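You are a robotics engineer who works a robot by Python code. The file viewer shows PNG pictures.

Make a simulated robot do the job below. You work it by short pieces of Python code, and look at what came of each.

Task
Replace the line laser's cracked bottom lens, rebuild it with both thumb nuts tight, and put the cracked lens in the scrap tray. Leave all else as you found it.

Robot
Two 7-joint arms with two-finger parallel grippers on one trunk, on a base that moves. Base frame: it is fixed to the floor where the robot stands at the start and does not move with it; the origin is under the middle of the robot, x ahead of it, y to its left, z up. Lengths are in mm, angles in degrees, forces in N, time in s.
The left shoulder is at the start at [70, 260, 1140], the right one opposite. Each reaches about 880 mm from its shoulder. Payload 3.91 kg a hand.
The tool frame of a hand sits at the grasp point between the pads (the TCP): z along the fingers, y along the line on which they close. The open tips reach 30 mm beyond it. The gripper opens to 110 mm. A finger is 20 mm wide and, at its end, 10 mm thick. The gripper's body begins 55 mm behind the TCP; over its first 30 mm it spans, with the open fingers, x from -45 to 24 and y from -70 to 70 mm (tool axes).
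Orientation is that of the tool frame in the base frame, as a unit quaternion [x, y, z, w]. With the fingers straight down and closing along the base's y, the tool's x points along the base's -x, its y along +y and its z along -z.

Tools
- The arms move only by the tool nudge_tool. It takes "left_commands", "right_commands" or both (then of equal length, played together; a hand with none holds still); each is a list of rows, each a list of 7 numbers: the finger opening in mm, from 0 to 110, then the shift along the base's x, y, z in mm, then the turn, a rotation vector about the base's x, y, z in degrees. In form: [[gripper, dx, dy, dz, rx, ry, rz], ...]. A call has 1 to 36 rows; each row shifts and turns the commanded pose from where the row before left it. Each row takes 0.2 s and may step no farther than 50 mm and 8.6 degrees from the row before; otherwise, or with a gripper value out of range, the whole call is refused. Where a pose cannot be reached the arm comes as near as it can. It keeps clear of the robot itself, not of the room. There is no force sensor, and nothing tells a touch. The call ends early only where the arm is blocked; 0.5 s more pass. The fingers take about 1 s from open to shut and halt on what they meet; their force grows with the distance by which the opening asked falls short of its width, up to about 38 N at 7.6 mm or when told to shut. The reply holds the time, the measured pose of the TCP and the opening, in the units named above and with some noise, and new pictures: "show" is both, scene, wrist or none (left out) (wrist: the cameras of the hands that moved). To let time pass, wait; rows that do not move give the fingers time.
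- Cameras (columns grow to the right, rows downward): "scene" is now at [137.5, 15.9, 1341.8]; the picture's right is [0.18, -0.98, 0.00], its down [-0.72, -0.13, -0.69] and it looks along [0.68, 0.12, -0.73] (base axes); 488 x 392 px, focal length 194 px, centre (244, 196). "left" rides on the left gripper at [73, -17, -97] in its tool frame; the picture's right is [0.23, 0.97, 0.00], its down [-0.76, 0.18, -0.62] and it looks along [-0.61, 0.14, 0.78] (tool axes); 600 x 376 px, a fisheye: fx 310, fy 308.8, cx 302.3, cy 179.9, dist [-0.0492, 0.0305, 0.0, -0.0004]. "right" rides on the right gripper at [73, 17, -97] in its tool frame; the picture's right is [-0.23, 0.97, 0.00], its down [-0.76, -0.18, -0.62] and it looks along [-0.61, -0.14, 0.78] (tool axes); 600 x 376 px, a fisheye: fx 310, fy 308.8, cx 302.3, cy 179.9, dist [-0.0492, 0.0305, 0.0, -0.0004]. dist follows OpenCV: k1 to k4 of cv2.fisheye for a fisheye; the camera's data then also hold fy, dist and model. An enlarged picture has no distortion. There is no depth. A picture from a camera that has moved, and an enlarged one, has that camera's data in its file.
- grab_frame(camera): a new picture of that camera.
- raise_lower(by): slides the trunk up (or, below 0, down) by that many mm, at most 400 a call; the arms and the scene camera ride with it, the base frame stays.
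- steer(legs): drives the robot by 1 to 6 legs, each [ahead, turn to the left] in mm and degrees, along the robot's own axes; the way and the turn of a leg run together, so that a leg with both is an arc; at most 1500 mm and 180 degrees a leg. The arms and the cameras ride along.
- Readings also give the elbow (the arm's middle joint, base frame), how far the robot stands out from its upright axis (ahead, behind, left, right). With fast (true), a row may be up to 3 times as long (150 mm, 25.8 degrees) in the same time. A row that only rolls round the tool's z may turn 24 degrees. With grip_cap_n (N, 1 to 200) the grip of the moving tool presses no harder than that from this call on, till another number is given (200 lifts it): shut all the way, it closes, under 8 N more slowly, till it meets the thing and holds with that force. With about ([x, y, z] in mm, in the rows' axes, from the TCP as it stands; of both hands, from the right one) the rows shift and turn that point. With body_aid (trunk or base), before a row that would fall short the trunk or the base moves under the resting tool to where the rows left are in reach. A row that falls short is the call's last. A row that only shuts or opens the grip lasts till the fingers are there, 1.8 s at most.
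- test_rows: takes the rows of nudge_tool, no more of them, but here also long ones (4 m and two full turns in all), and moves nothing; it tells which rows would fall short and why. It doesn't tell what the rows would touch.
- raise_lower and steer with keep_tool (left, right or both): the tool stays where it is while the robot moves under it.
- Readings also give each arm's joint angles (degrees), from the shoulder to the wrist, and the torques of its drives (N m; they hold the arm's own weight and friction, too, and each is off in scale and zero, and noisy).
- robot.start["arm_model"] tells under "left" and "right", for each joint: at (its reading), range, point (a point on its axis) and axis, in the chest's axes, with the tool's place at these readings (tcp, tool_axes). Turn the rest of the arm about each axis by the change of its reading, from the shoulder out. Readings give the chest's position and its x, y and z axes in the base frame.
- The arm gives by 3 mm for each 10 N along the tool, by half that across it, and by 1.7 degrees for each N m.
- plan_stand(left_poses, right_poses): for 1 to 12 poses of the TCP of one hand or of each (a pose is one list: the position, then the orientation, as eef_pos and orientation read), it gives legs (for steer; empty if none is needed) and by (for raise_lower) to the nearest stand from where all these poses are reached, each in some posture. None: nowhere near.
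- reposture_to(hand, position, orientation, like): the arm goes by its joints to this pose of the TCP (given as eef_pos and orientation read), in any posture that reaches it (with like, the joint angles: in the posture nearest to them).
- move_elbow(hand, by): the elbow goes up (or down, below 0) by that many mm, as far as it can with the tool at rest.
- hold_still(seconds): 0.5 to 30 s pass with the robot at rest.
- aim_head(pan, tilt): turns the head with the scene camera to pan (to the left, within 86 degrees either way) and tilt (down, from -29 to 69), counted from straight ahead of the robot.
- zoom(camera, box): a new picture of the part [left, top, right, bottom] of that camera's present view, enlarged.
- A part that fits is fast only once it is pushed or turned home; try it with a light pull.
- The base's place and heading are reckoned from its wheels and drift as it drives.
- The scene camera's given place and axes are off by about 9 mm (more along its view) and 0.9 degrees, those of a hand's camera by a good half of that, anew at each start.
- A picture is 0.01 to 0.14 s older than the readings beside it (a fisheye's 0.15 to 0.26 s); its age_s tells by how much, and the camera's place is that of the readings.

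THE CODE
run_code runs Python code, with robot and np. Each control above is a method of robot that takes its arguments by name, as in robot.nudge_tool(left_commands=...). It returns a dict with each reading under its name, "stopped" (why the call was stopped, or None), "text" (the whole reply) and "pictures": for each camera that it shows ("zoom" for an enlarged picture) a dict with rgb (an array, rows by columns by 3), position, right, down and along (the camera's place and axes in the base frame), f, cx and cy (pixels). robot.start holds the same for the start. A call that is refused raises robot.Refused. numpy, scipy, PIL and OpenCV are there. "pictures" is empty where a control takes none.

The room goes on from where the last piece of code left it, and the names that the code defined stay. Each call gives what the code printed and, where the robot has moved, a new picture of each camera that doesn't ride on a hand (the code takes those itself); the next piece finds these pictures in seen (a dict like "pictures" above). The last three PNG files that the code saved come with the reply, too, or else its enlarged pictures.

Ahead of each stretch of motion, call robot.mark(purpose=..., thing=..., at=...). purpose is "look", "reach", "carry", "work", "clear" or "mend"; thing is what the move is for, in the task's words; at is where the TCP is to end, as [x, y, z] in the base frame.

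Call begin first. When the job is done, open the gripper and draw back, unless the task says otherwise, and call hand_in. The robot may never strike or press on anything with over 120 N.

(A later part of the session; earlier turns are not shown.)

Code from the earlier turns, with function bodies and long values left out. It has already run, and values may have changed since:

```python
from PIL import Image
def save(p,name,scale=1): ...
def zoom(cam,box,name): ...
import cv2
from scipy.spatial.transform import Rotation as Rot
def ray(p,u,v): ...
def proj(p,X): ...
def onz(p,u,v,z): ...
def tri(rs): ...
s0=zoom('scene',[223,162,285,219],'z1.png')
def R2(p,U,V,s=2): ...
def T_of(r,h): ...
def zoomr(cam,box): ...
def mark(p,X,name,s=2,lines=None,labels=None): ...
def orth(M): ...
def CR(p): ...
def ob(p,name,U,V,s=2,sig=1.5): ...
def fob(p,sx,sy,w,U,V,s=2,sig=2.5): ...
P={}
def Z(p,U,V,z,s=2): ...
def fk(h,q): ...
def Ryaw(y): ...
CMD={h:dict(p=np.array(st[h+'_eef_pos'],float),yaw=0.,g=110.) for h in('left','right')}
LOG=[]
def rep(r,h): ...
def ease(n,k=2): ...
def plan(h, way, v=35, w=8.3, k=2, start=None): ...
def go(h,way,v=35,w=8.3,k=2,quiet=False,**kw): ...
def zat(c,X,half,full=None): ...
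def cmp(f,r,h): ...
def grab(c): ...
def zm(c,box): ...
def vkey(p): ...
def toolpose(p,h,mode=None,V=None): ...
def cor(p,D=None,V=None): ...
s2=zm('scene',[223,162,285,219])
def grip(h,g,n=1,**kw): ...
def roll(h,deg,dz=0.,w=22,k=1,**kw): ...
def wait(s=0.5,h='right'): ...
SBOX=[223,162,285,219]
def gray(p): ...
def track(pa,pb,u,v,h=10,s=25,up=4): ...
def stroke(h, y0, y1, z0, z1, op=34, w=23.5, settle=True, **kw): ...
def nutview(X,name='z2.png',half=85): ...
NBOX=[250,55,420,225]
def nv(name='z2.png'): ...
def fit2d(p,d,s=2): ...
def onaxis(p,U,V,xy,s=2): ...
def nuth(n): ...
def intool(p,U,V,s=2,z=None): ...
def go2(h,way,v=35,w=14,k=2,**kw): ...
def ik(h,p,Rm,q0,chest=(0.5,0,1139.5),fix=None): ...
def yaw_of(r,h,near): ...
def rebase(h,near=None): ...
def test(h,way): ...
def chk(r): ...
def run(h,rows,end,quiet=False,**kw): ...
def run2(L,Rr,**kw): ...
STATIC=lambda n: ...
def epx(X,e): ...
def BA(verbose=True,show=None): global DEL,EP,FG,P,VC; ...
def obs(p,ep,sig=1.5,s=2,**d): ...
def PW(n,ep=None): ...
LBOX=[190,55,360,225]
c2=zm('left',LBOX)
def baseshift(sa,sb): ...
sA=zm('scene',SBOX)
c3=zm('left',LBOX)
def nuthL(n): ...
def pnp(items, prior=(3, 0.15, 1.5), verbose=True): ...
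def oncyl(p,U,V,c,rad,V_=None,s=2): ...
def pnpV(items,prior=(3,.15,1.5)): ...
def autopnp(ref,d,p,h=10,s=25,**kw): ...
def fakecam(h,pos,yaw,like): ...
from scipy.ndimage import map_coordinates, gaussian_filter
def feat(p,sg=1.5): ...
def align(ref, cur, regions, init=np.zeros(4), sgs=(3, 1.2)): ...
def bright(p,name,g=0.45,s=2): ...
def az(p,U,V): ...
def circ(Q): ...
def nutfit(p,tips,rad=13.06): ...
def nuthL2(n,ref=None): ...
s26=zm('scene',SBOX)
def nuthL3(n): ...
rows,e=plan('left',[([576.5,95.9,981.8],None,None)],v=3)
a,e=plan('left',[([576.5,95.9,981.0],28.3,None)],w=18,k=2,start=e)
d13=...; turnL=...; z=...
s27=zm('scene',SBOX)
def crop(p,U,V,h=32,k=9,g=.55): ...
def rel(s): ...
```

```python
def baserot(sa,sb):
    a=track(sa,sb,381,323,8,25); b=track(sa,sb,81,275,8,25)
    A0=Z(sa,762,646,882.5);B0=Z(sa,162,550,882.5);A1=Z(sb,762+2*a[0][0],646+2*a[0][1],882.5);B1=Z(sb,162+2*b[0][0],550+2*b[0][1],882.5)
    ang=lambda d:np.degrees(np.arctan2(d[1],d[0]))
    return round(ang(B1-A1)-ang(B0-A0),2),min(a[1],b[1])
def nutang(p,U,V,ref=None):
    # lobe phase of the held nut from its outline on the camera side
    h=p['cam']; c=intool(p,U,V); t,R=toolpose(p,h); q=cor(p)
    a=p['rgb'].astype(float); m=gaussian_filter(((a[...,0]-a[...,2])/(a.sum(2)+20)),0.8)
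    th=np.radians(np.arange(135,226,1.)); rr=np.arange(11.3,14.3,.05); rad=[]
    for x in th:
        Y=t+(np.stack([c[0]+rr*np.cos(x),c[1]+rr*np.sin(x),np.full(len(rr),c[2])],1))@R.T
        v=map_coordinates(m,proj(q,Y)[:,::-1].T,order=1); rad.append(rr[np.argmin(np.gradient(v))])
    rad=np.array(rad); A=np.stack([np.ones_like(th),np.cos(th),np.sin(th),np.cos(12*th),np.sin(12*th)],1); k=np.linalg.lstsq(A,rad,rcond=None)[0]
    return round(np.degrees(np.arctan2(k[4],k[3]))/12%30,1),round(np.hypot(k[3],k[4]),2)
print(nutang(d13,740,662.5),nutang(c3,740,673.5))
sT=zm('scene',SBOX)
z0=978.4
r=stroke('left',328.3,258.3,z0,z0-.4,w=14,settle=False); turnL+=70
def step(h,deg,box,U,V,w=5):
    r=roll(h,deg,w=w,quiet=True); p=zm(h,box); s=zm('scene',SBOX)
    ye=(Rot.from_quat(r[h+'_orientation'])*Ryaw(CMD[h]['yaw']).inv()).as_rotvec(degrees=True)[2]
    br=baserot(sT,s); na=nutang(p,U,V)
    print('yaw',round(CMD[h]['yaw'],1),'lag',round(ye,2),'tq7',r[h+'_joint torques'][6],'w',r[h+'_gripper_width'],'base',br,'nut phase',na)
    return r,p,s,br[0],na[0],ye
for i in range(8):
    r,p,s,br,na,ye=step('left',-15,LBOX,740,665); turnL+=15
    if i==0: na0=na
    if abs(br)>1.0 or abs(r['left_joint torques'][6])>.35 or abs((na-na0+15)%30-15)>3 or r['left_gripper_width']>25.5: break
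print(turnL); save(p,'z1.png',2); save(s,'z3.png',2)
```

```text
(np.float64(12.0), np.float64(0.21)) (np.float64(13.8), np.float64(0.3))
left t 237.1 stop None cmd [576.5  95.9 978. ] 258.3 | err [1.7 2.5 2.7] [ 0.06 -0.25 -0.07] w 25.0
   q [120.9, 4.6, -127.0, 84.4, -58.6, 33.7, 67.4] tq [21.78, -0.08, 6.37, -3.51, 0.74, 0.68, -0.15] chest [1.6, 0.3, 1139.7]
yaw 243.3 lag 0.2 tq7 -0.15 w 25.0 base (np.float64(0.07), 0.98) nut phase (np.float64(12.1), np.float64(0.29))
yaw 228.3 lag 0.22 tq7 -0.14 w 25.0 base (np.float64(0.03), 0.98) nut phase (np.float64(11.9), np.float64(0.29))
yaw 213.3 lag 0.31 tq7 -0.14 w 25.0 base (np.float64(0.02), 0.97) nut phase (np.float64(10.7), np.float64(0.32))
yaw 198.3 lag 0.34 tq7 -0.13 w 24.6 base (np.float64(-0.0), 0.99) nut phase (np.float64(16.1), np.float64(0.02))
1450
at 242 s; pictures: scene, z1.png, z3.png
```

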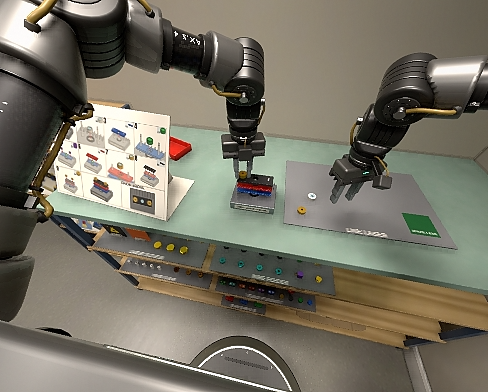

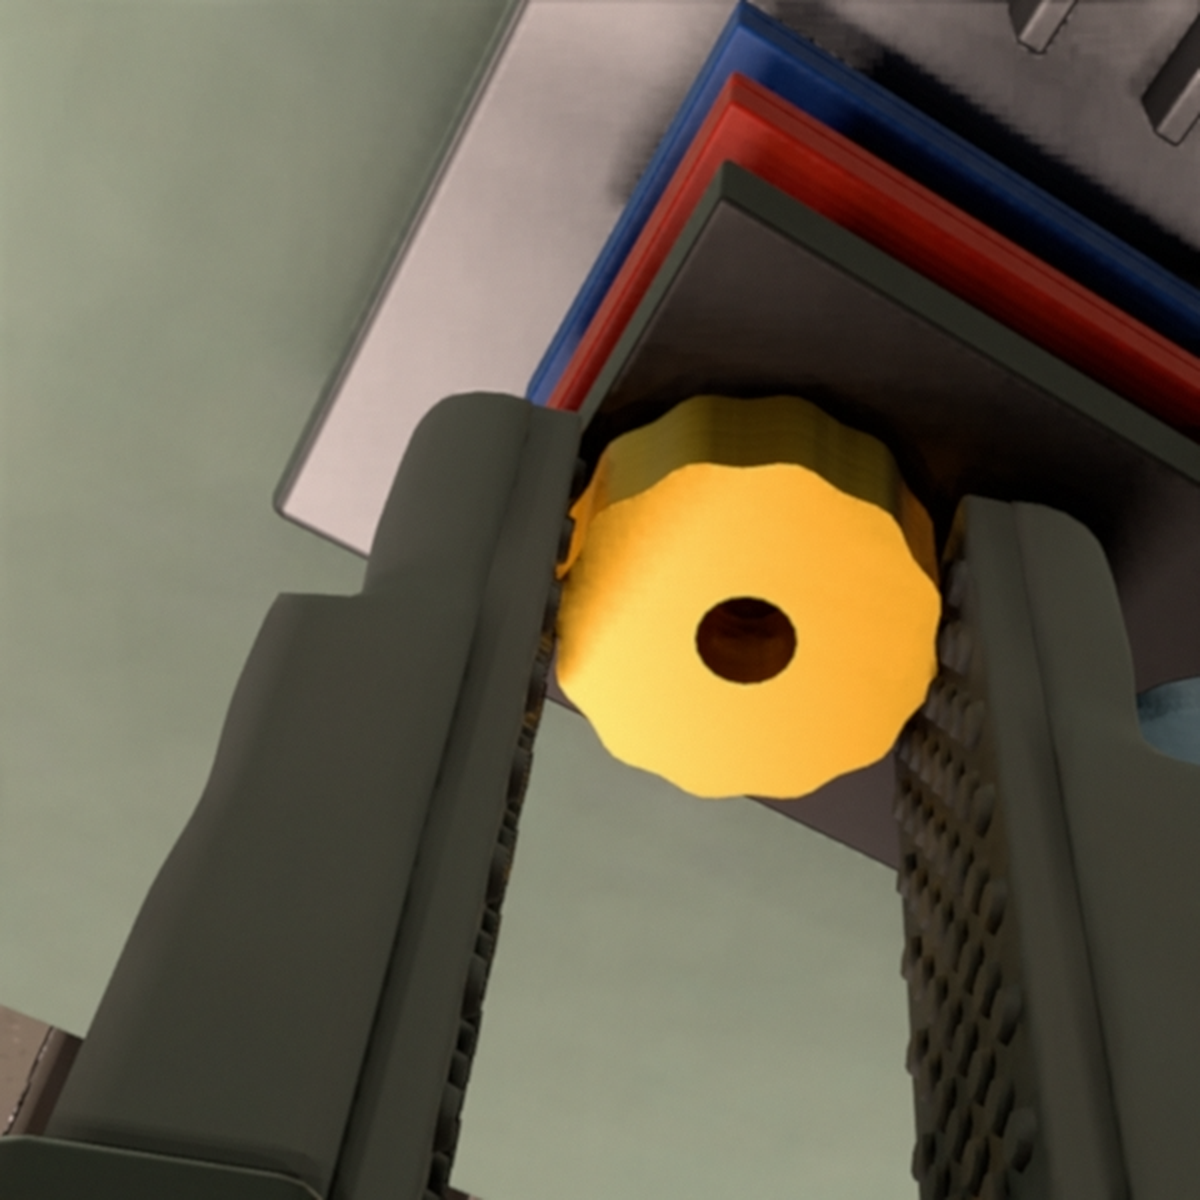

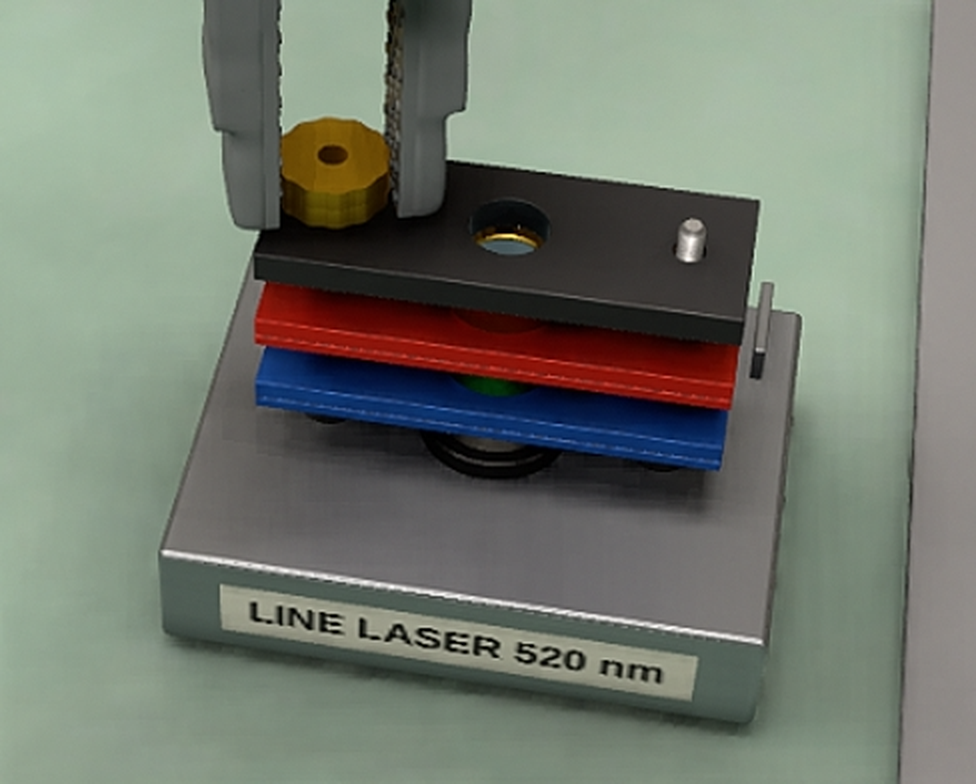

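```python
for l in LOG[-6:]: print(l[1]['yaw'],l[2]['left_eef_pos'],l[2]['left_joint torques'],l[2]['chest position'])
r=wait(h='left'); d14=zm('left',LBOX); d15=zm('left',[190,0,480,230]); mark(cor(d15),[PW(k) for k in ('baseTFL','nblackTRL','nblackTRR','nhole','postR','postL')],'z2.png'); save(d14,'z1.png',2)
print(rel(zm('scene',SBOX)))
```

```text
28.3 [577.2, 96.4, 981.3] [20.33, 1.44, 4.67, -2.98, 0.27, 0.52, -0.1] [-0.3, 0.4, 1140.6]
258.3 [578.2, 98.4, 980.7] [21.78, -0.08, 6.37, -3.51, 0.74, 0.68, -0.15] [1.6, 0.3, 1139.7]
243.3 [578.3, 98.1, 980.6] [19.38, 0.13, 6.33, -2.25, 0.62, 1.1, -0.15] [1.8, 0.2, 1139.5]
228.3 [578.5, 98.0, 980.5] [19.31, -0.1, 5.88, -2.62, 0.75, 1.05, -0.14] [1.6, 0.3, 1139.5]
213.3 [576.8, 95.3, 979.5] [21.14, 0.89, 6.66, -2.09, 0.73, 0.97, -0.14] [1.8, 0.0, 1139.9]
198.3 [575.4, 95.0, 980.8] [21.98, 2.82, 5.72, -3.83, 0.41, -0.01, -0.13] [1.3, -0.5, 1139.7]
left t 242.4 stop None cmd [576.5  95.9 978. ] 198.3 | err [-1.1 -0.9  2.8] [-0.09 -0.13  0.23] w 24.6
   q [120.7, 4.6, -126.7, 84.6, -58.9, 33.4, 7.8] tq [22.05, 1.89, 5.54, -4.5, 0.03, 0.11, -0.1] chest [1.4, -0.4, 1139.7]
('nut', array([0.75, 0.  ]), 'base', array([1.25, 0.75]), 'plate', array([0.5, 0. ]))
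at 242 s; pictures: scene, z2.png, z1.png
```

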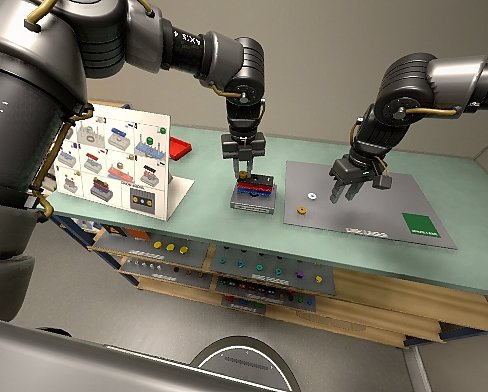

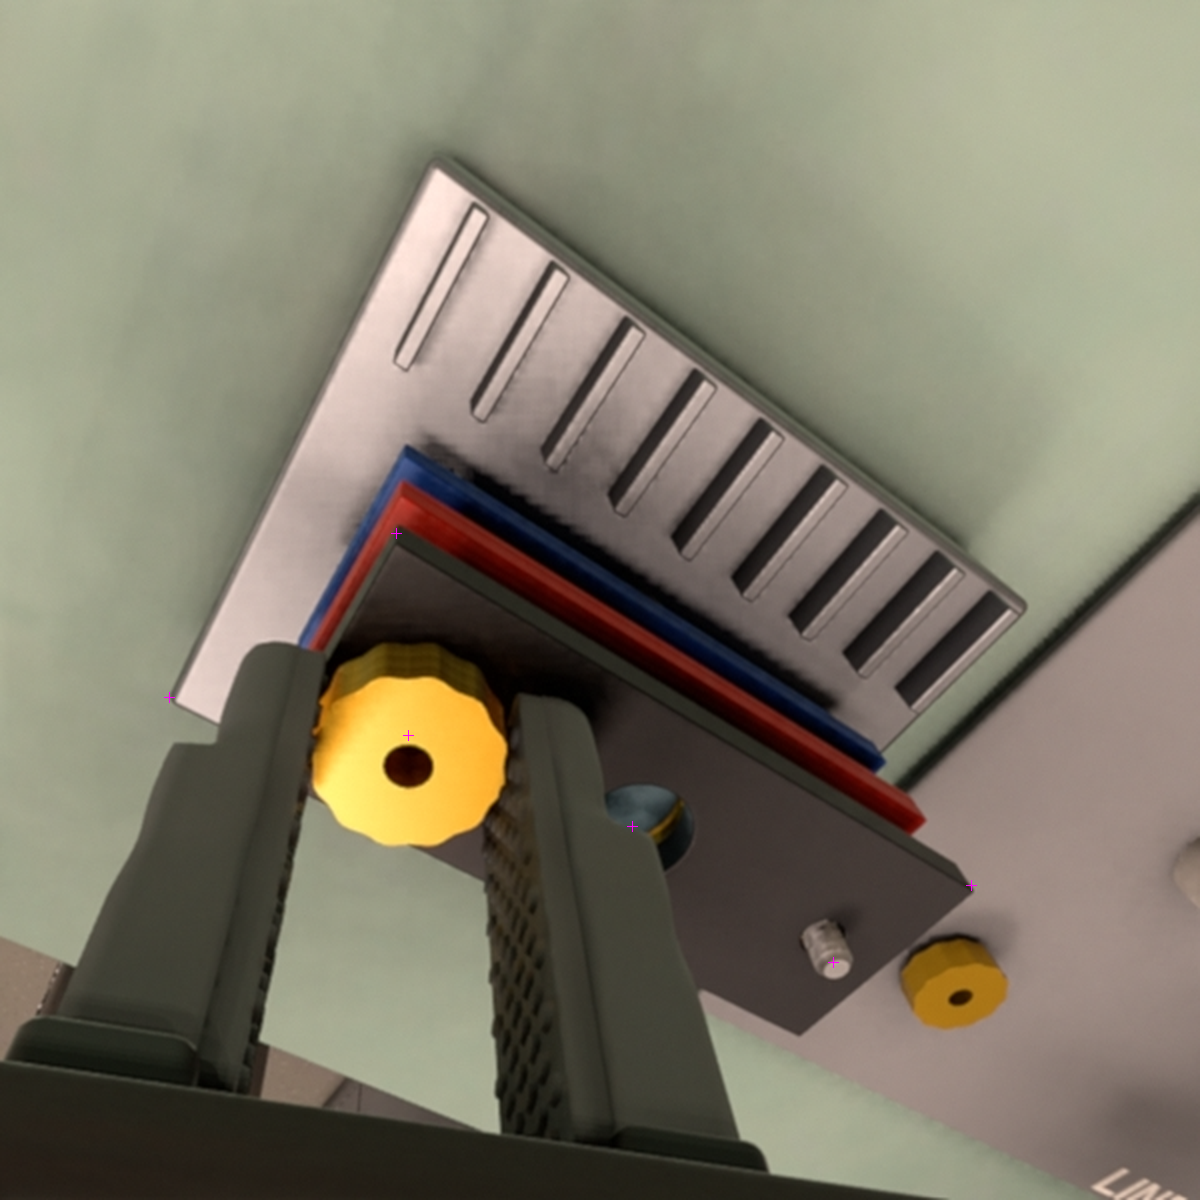

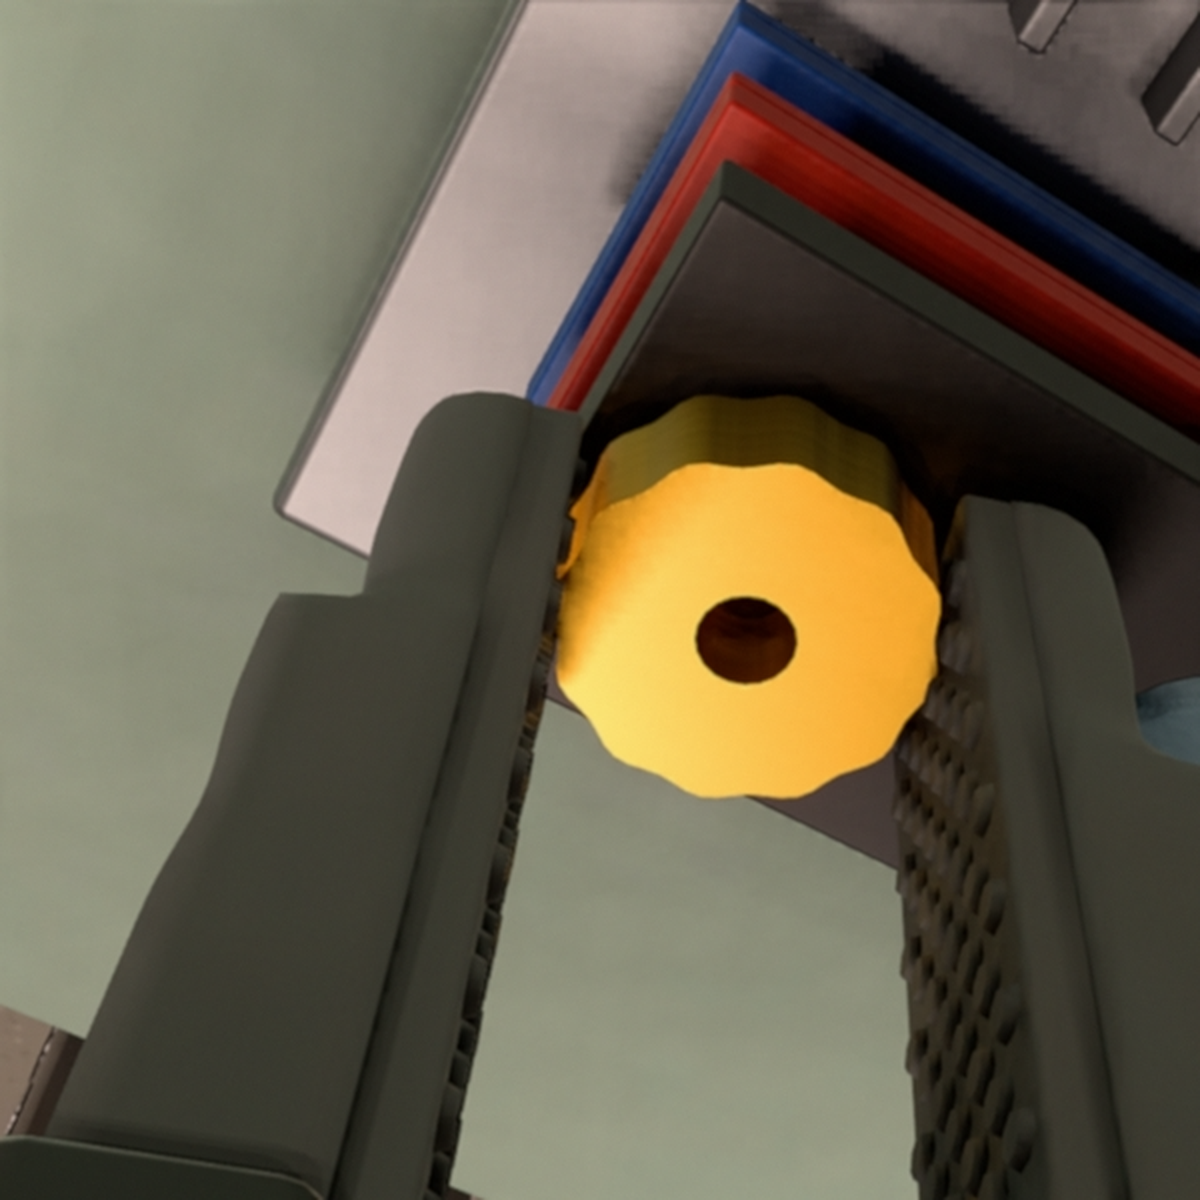

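```python
def nutworld(p,U,V):
    # lobe phase in the world from the whole top outline that is free of the fingers
    h=p['cam']; t,R=toolpose(p,h); q=cor(p); ztool=t[2]-960.0; c=intool(p,U,V,z=ztool)
    a=p['rgb'].astype(float); m=gaussian_filter(np.log(a[...,0]+a[...,1]+30),0.8)
    th=np.radians(np.arange(130,231,1.)); rr=np.arange(11.5,14.2,.05); rad=[]
    for x in th:
        Y=t+(np.stack([c[0]+rr*np.cos(x),c[1]+rr*np.sin(x),np.full(len(rr),c[2])],1))@R.T
        v=map_coordinates(m,proj(q,Y)[:,::-1].T,order=1); rad.append(rr[np.argmax(np.abs(np.gradient(v)))])
    rad=np.array(rad); A=np.stack([np.ones_like(th),np.cos(th),np.sin(th),np.cos(12*th),np.sin(12*th)],1); k=np.linalg.lstsq(A,rad,rcond=None)[0]
    ph=np.arctan2(k[4],k[3])/12; w=R@[np.cos(ph),np.sin(ph),0]
    return 'tool phase',round(float(np.degrees(ph)%30),1),'world phase',round(float(np.degrees(np.arctan2(w[1],w[0]))%30),1),'amp',round(float(np.hypot(k[3],k[4])),2)
print(nutworld(d14,746,640),'start',nutworld(c2,744,666.5))
r=grip('left',0,n=2,grip_cap_n=200)
r=roll('left',-18,w=3,k=1)
r=wait(h='left'); d16=zm('left',LBOX); save(d16,'z1.png',2); s28=zm('scene',SBOX); save(s28,'z3.png',2); print(baserot(sT,s28),rel(s28))
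sh,sc=track(d14,d16,373,320,30,25); print(sh,sc,nutworld(d16,746+2*sh[0],640+2*sh[1]))
```

```text
('tool phase', 2.5, 'world phase', 16.0, 'amp', 0.3) start ('tool phase', 14.7, 'world phase', 13.7, 'amp', 0.2)
left t 242.9 stop None cmd [576.5  95.9 978. ] 198.3 | err [-1.1 -0.9  2.8] [-0.09 -0.13  0.23] w 24.4
   q [120.7, 4.6, -126.7, 84.6, -58.8, 33.4, 7.8] tq [22.33, 1.75, 5.33, -4.51, -0.04, 0.06, -0.08] chest [1.4, -0.4, 1139.7]
left t 244.7 stop None cmd [576.5  95.9 978. ] 180.3 | err [-0.9 -0.5  2.8] [-0.    0.11  0.5 ] w 24.1
   q [120.5, 4.6, -126.6, 84.2, -59.2, 33.6, -10.4] tq [21.58, 2.17, 5.43, -4.1, 0.33, 0.01, -0.29] chest [1.4, -0.4, 1140.0]
left t 245.2 stop None cmd [576.5  95.9 978. ] 180.3 | err [-0.9 -0.5  2.8] [-0.    0.11  0.5 ] w 24.1
   q [120.5, 4.6, -126.6, 84.2, -59.2, 33.6, -10.4] tq [21.86, 2.64, 6.23, -4.03, 0.47, -0.08, -0.21] chest [1.4, -0.4, 1140.0]
(np.float64(0.0), 0.96) ('nut', array([0.75, 0.5 ]), 'base', array([1.25, 1.25]), 'plate', array([0.5, 0.5]))
[-0.5   1.25] 1.0 ('tool phase', 1.1, 'world phase', 29.5, 'amp', 0.28)
at 245 s; pictures: scene, z1.png, z3.png
```

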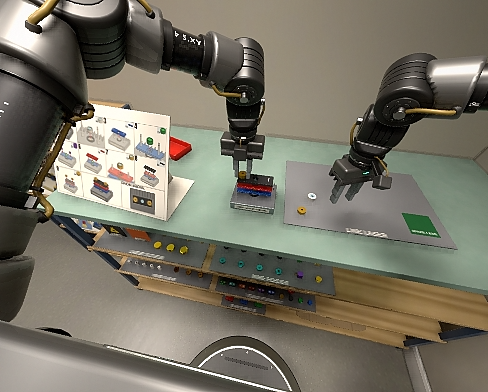

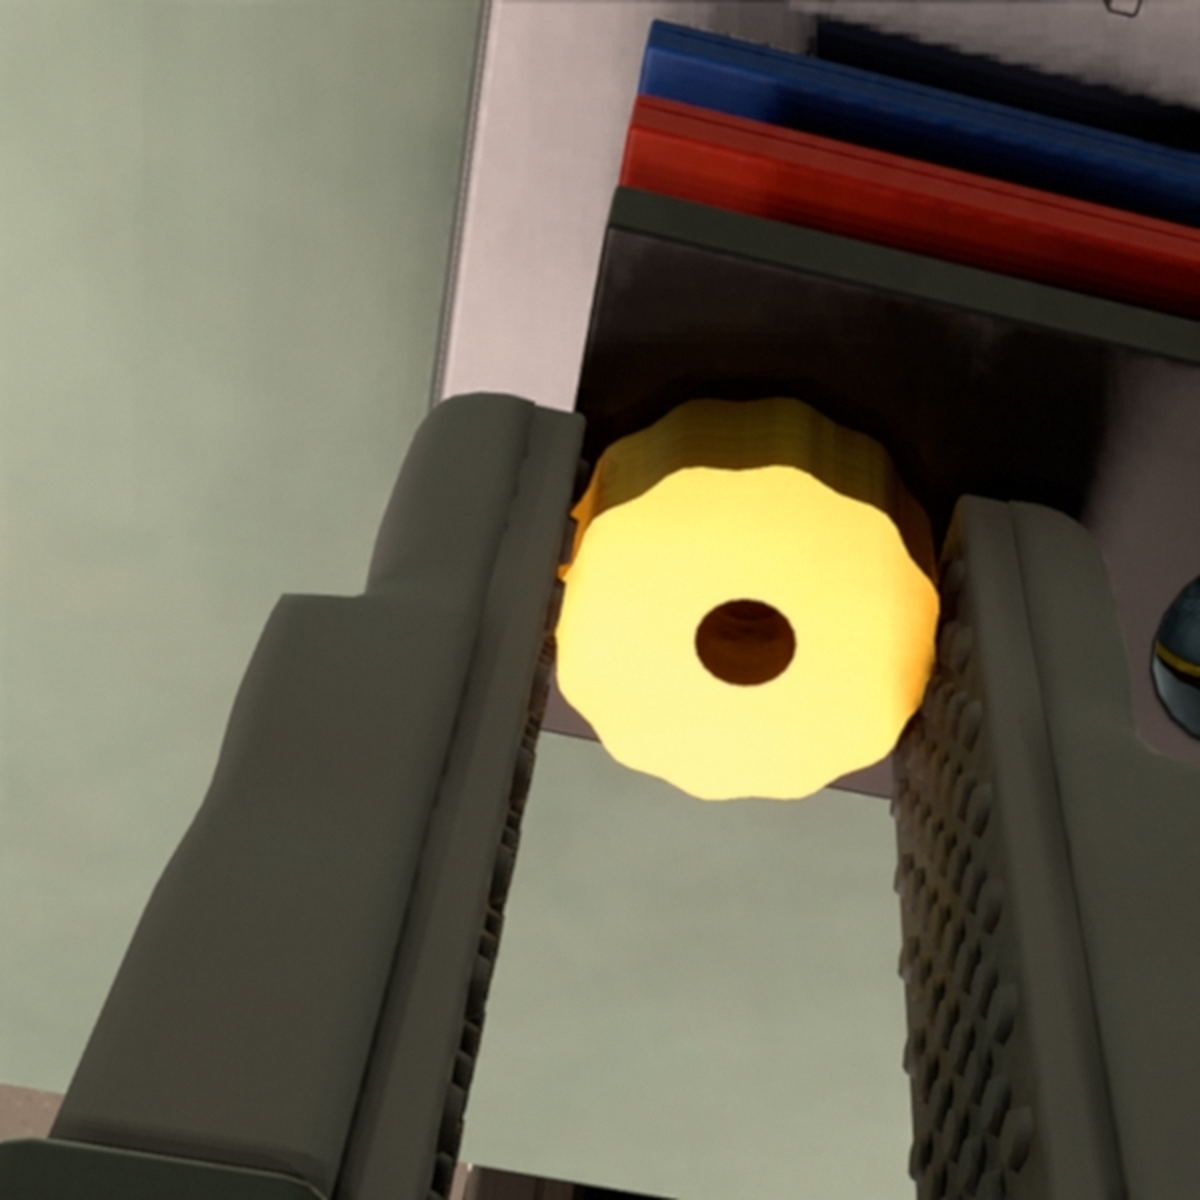

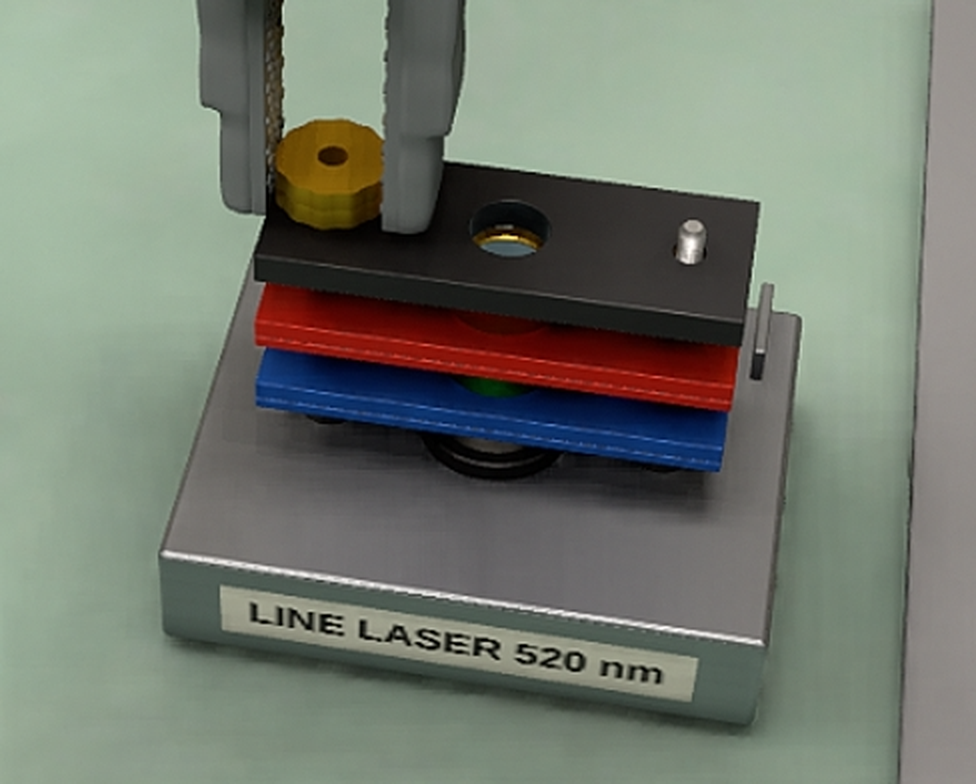

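```python
def twist(h,deg,box,ref,U,V):
    rows,e=plan(h,[(None,CMD[h]['yaw']+deg,None)],w=3,k=1); r=run(h,rows+[[0]*7]*2,e,quiet=True)
    p=zm(h,box); s=zm('scene',SBOX)
    ye=(Rot.from_quat(r[h+'_orientation'])*Ryaw(CMD[h]['yaw']).inv()).as_rotvec(degrees=True)[2]
    sh,sc=track(ref,p,U/2,V/2,30,25); nw=nutworld(p,U+2*sh[0],V+2*sh[1]); br=baserot(sT,s)
    print('yaw',round(CMD[h]['yaw'],1),'lag',round(ye,2),'tq',r[h+'_joint torques'][4:],'w',r[h+'_gripper_width'],'base',br,sh,sc,nw)
    return r,p,s,br[0],nw[1],ye
ph=1.1
for i in range(4):
    r,p,s,br,ph2,ye=twist('left',-10,LBOX,d16,745,642.5)
    slip=abs((ph2-ph+15)%30-15); ph=ph2
    if abs(br)>.6 or slip>4 or abs(r['left_joint torques'][6])>.65: break
save(p,'z1.png',2); save(s,'z3.png',2); print(rel(s))
```

```text
yaw 170.3 lag 0.64 tq [0.24, -0.4, -0.36] w 24.1 base (np.float64(0.03), 0.98) [-0.5  2.5] 1.0 ('tool phase', 29.1, 'world phase', 21.8, 'amp', 0.29)
yaw 160.3 lag 0.81 tq [0.61, 0.01, -0.41] w 24.6 base (np.float64(-0.02), 0.99) [-0.75  3.75] 1.0 ('tool phase', 27.2, 'world phase', 13.8, 'amp', 0.29)
yaw 150.3 lag 0.74 tq [0.93, 0.05, -0.47] w 24.6 base (np.float64(0.02), 0.99) [-0.25  1.  ] 1.0 ('tool phase', 21.9, 'world phase', 9.2, 'amp', 0.3)
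('nut', array([1.25, 1.  ]), 'base', array([1.75, 1.75]), 'plate', array([0.75, 1.  ]))
at 250 s; pictures: scene, z1.png, z3.png
```

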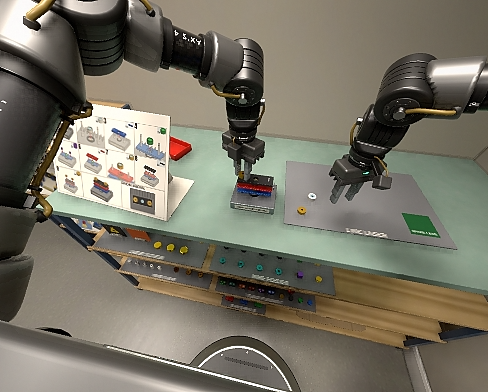

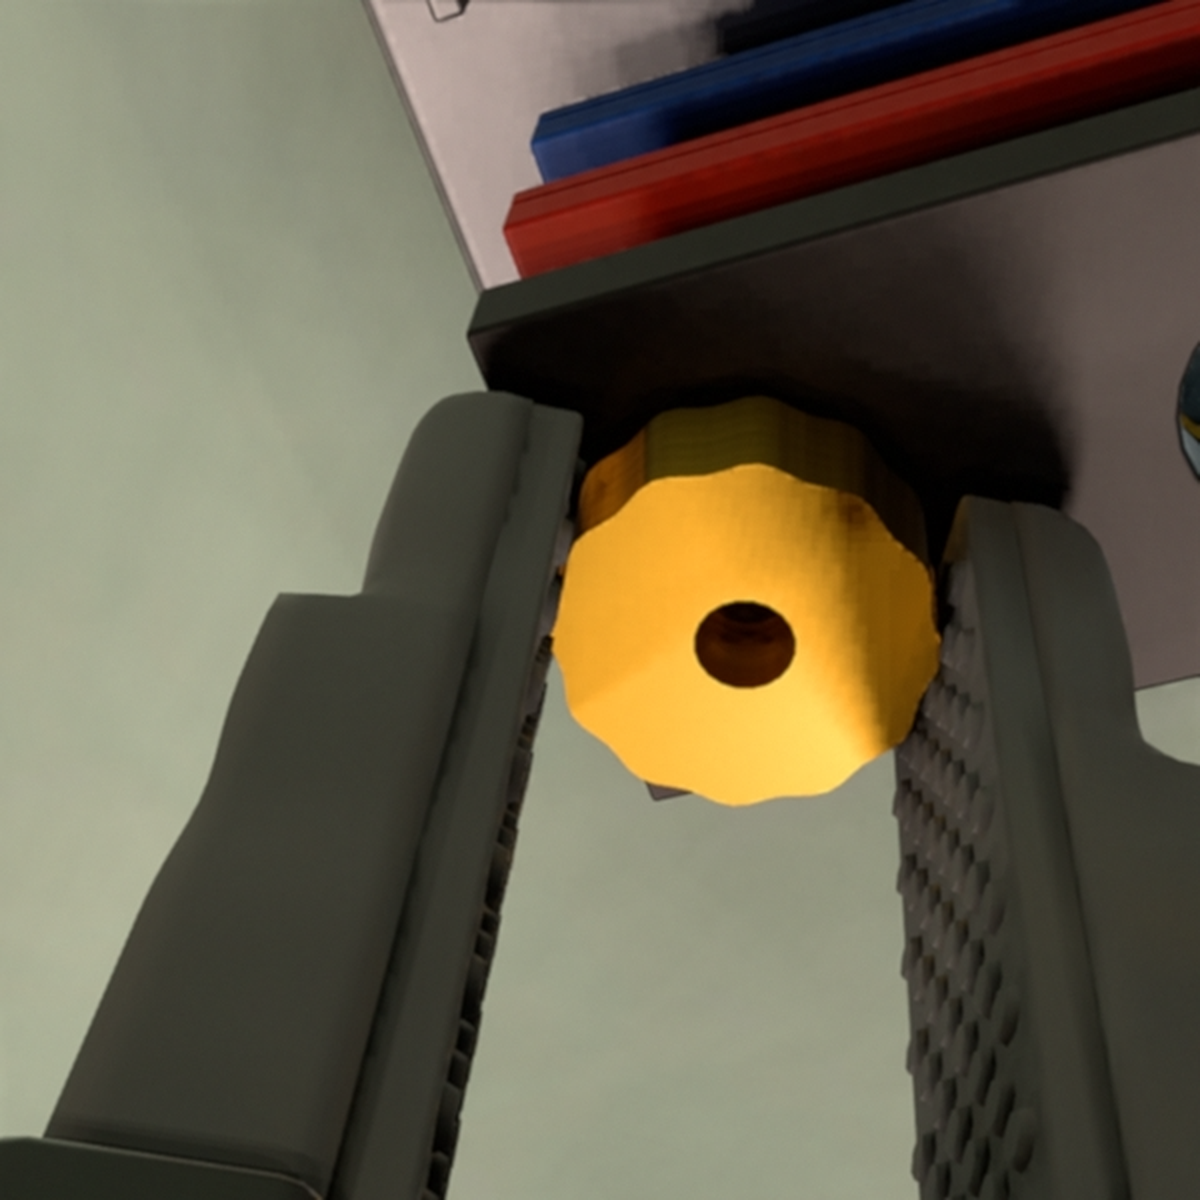

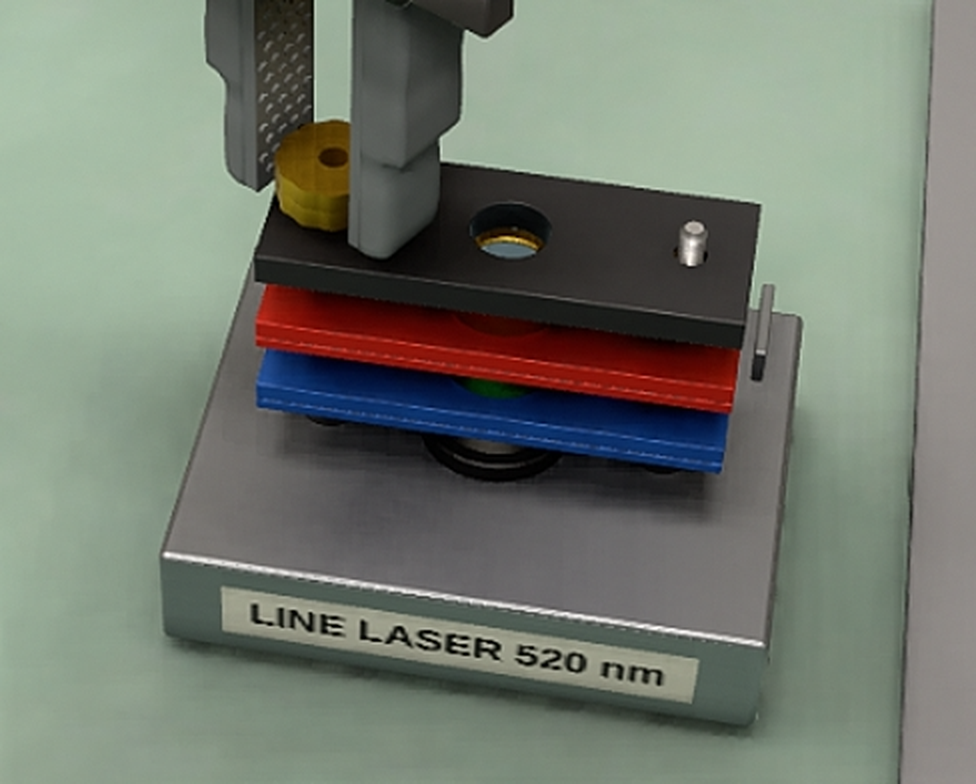

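```python
robot.mark(purpose='clear',thing='left thumb nut',at=[375,215,1050])
rows,e=plan('left',[([576.5,95.9,979.2],151,None)],v=4); e['g']=36
r=run('left',rows+[[36,0,0,0,0,0,0]],e)
d17=zm('left',LBOX); sh,sc=track(d16,d17,372,321,30,25); print('after release',nutworld(d17,745+2*sh[0],642.5+2*sh[1]))
n1=PW('w_nut1'); print(n1)
robot.mark(purpose='reach',thing='right thumb nut',at=[n1[0],n1[1],891])
A=plan('left',[([576.5,95.9,1005],None,None),([540,120,1030],None,None),([375,215,1050],None,None)],v=[16,28,32])
B=plan('right',[([545,-140,960],-285,40),([n1[0],n1[1],945],-248,40),([n1[0],n1[1],926],-240,40)],v=[30,30,14])
B=([[38,0,0,0,0,0,0]]*2+B[0],B[1])
r=run2(A,B)
r=wait()
k18=zm('right',NBOX); mark(cor(k18),[n1],'z2.png'); s29=zm('scene',SBOX); save(s29,'z3.png',2); print(rel(s29))
```

```text
left t 250.6 stop None cmd [576.5  95.9 979.2] 151.0 | err [ 0.5 -0.9  1.4] [ 0.08 -0.14 -0.07] w 35.6
   q [121.5, 4.1, -128.3, 85.0, -56.9, 34.1, -38.7] tq [22.46, 2.56, 5.06, -4.24, 0.06, -0.01, -0.07] chest [-0.5, -1.3, 1141.2]
after release ('tool phase', 21.7, 'world phase', 9.2, 'amp', 0.29)
[545.38 -99.18 872.46]
left t 254.2 stop None cmd [ 375.  215. 1050.] 151.0 | err [0.5 0.2 0.4] [ 0.08 -0.14  0.04] w 35.6
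   q [141.8, 31.7, -119.0, 135.9, -59.5, 30.5, -17.7] tq [12.91, -3.41, 5.13, -4.02, 0.1, -0.02, -0.08] chest [-0.3, 0.2, 1138.7]
right t 254.2 stop None cmd [545.4 -99.2 926. ] -240.0 | err [-1.1 -0.5  1.8] [-0.18  0.37 -0.  ] w 39.8
   q [116.8, 7.1, -126.1, 93.7, -56.2, 24.8, 55.4] tq [15.08, 2.65, 8.43, -2.09, 0.35, -0.17, -0.21] chest [-0.3, 0.2, 1138.7]
right t 254.7 stop None cmd [545.4 -99.2 926. ] -240.0 | err [-1.  -0.6  1.8] [-0.04  0.16 -0.26] w 39.8
   q [116.8, 7.1, -126.1, 93.7, -56.2, 24.8, 55.5] tq [15.85, 2.96, 8.35, -1.5, 0.3, -0.04, -0.18] chest [-0.3, 0.1, 1138.7]
('nut', array([ 1. , -1.5]), 'base', array([ 1.25, -0.75]), 'plate', array([ 0.5, -1.5]))
at 255 s; pictures: scene, z2.png, z3.png
```

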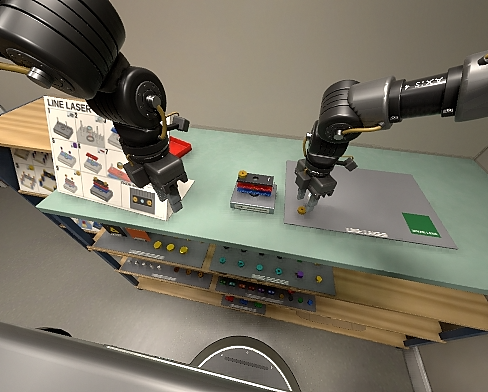

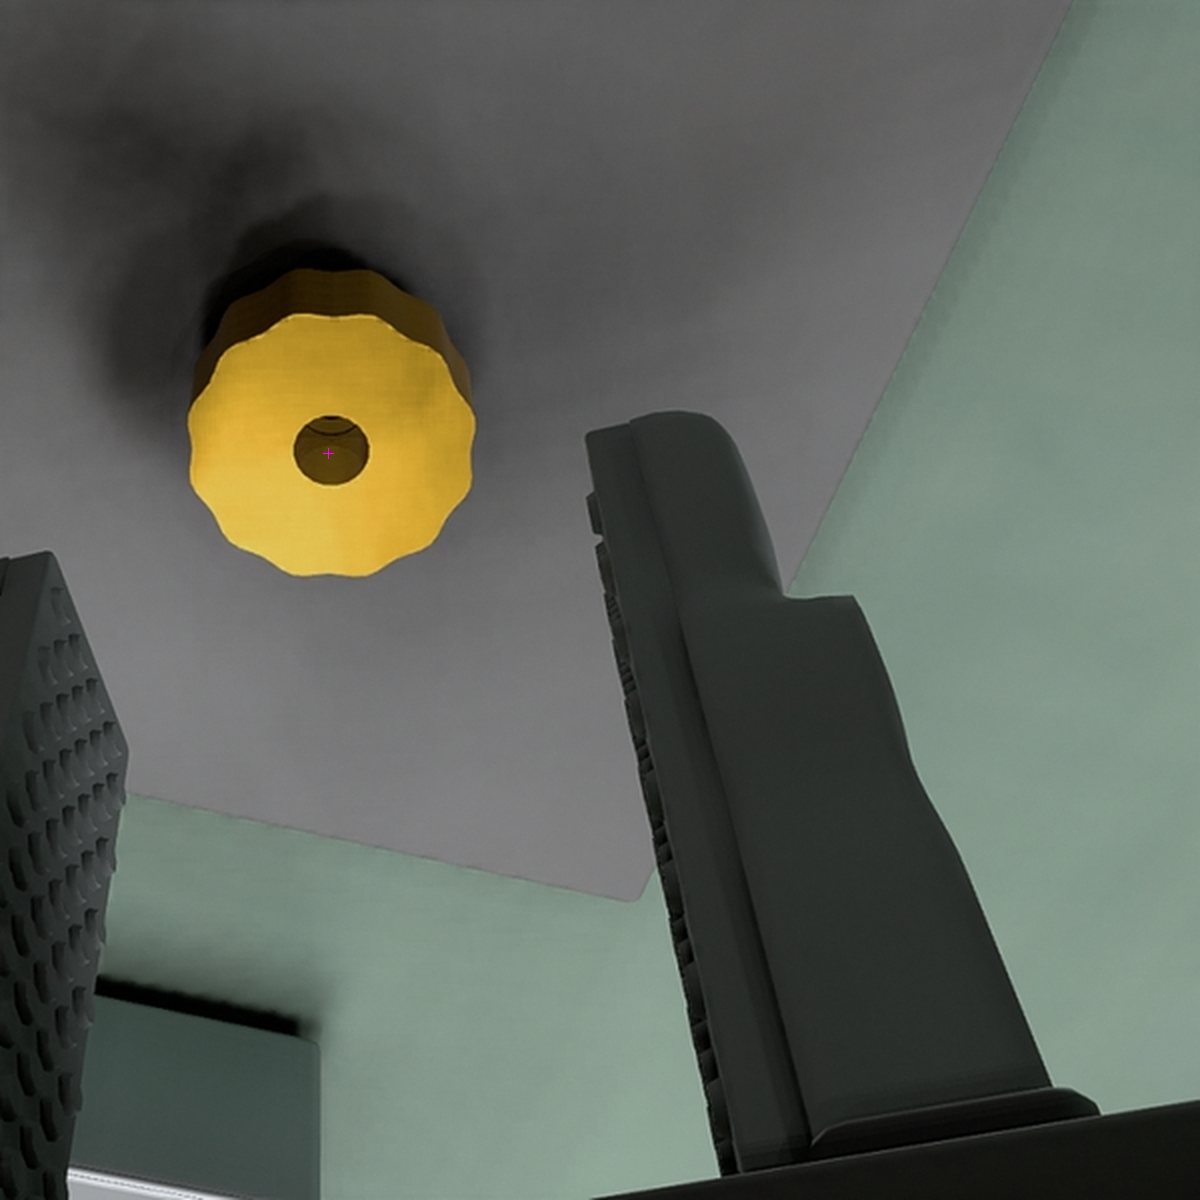

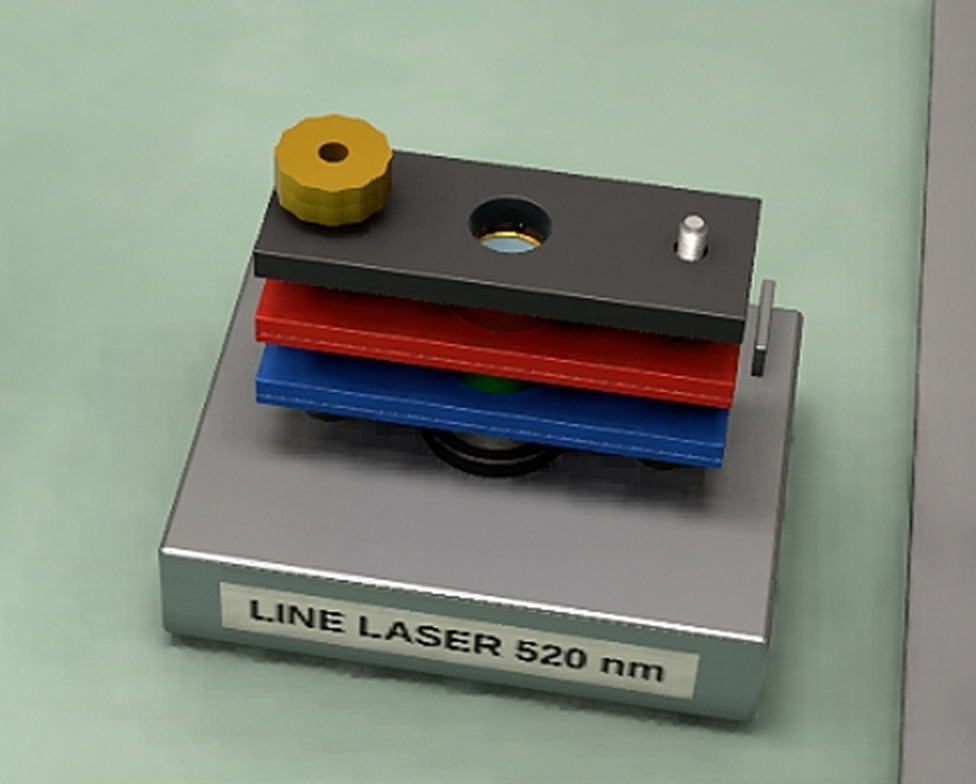

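```python
print(CMD)
import inspect
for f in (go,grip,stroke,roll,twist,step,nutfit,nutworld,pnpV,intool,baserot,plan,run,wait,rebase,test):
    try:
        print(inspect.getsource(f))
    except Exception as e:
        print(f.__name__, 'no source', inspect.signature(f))
k19=zm('right',NBOX)
save(k19,'k19',2)
print(Z(k18,331.5,451,872), toolpose(k18,'right')[0])
```

```text
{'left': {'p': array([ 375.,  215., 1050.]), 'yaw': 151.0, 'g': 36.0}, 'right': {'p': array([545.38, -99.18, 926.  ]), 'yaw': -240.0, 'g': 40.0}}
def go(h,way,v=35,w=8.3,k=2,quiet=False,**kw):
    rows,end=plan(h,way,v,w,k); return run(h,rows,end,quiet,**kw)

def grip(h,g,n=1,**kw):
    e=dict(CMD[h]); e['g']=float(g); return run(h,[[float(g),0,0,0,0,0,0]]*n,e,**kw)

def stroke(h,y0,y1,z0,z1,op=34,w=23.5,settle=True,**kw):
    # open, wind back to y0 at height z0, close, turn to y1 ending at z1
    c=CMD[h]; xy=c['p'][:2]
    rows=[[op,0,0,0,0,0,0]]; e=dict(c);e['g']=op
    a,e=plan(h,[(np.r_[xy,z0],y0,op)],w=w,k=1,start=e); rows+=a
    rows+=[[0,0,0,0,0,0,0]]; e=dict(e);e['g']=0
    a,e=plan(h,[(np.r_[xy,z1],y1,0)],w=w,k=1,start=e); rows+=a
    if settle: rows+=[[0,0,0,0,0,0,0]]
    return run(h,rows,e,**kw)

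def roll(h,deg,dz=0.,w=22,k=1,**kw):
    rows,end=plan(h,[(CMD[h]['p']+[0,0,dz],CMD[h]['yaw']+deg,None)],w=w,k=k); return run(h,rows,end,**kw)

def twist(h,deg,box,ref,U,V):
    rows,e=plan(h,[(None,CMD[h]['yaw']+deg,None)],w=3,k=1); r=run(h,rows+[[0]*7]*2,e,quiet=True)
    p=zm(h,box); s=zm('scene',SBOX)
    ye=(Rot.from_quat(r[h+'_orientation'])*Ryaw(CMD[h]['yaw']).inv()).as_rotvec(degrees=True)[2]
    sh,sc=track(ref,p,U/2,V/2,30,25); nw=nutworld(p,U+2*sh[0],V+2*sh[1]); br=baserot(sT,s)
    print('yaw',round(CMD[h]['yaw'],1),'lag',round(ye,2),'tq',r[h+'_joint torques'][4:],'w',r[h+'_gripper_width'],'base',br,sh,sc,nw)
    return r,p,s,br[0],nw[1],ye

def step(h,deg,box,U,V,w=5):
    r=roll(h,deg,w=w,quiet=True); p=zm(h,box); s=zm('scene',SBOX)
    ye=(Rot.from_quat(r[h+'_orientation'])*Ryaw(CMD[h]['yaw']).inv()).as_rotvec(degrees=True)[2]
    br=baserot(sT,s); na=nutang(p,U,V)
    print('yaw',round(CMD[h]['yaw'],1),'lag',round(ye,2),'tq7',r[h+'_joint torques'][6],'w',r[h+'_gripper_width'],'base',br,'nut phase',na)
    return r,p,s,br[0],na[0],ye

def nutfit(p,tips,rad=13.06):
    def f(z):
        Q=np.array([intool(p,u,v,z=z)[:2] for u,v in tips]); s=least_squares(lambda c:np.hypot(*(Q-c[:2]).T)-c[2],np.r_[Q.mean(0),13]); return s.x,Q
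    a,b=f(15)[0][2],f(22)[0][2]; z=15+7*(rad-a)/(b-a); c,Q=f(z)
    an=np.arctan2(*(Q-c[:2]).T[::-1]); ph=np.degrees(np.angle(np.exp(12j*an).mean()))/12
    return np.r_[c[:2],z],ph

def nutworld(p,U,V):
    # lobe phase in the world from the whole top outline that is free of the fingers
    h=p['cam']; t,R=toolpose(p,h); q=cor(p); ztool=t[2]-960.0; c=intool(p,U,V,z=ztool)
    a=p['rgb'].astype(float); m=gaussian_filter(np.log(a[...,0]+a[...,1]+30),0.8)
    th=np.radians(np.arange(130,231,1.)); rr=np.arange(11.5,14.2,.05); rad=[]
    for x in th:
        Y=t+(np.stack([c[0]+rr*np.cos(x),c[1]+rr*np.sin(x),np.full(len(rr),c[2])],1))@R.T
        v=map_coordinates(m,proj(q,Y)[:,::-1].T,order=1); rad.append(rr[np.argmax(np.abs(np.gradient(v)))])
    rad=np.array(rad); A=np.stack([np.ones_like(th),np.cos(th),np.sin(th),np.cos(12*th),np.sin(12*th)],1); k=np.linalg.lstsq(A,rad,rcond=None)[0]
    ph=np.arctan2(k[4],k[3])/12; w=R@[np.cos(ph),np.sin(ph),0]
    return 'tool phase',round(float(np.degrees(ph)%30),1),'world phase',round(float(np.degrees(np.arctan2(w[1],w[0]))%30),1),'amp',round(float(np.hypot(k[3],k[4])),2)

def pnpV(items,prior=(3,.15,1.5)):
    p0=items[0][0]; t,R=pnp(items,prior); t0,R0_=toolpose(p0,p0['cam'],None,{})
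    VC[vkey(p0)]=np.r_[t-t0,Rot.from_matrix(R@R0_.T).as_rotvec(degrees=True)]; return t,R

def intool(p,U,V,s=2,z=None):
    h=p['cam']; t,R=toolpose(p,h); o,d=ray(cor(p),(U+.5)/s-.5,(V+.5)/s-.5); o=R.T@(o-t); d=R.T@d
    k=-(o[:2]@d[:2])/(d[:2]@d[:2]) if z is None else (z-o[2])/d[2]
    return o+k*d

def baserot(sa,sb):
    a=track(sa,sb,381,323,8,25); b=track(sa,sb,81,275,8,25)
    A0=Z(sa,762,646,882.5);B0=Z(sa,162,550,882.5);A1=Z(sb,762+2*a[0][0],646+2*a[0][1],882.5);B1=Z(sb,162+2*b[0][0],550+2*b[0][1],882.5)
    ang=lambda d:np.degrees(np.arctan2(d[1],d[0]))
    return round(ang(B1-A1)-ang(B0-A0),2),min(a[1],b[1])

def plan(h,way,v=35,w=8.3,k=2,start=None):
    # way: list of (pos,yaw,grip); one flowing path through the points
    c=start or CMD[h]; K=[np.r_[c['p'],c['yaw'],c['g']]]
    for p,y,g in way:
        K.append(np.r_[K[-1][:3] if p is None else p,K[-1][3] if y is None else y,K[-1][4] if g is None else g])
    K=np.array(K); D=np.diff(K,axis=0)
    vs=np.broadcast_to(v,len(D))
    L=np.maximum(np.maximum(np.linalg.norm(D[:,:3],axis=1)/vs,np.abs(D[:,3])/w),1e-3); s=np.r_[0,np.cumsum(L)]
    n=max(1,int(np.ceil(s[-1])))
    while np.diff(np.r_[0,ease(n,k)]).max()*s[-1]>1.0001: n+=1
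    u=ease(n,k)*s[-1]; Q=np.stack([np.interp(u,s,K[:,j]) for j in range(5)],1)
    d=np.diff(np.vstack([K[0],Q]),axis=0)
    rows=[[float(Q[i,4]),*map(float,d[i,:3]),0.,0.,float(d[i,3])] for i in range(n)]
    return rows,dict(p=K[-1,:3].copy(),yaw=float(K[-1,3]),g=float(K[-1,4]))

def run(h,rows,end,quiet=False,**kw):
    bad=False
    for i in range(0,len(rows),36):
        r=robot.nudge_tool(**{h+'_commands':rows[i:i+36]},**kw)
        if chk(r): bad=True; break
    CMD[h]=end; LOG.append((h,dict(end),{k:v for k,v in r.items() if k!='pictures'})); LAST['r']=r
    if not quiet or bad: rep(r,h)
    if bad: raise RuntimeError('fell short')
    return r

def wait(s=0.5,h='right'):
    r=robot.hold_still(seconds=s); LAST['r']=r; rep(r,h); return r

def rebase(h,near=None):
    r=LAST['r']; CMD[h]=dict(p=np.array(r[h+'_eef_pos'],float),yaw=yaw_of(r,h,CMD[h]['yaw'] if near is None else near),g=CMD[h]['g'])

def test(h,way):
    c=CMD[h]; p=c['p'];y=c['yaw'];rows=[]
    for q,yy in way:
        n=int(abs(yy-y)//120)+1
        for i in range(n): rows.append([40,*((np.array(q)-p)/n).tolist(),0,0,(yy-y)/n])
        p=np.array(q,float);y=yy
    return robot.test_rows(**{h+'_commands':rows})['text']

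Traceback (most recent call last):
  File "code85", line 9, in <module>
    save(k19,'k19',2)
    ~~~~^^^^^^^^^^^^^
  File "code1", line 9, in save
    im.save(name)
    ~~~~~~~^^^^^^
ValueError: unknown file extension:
at 255 s; pictures: 400_zoom.png
```

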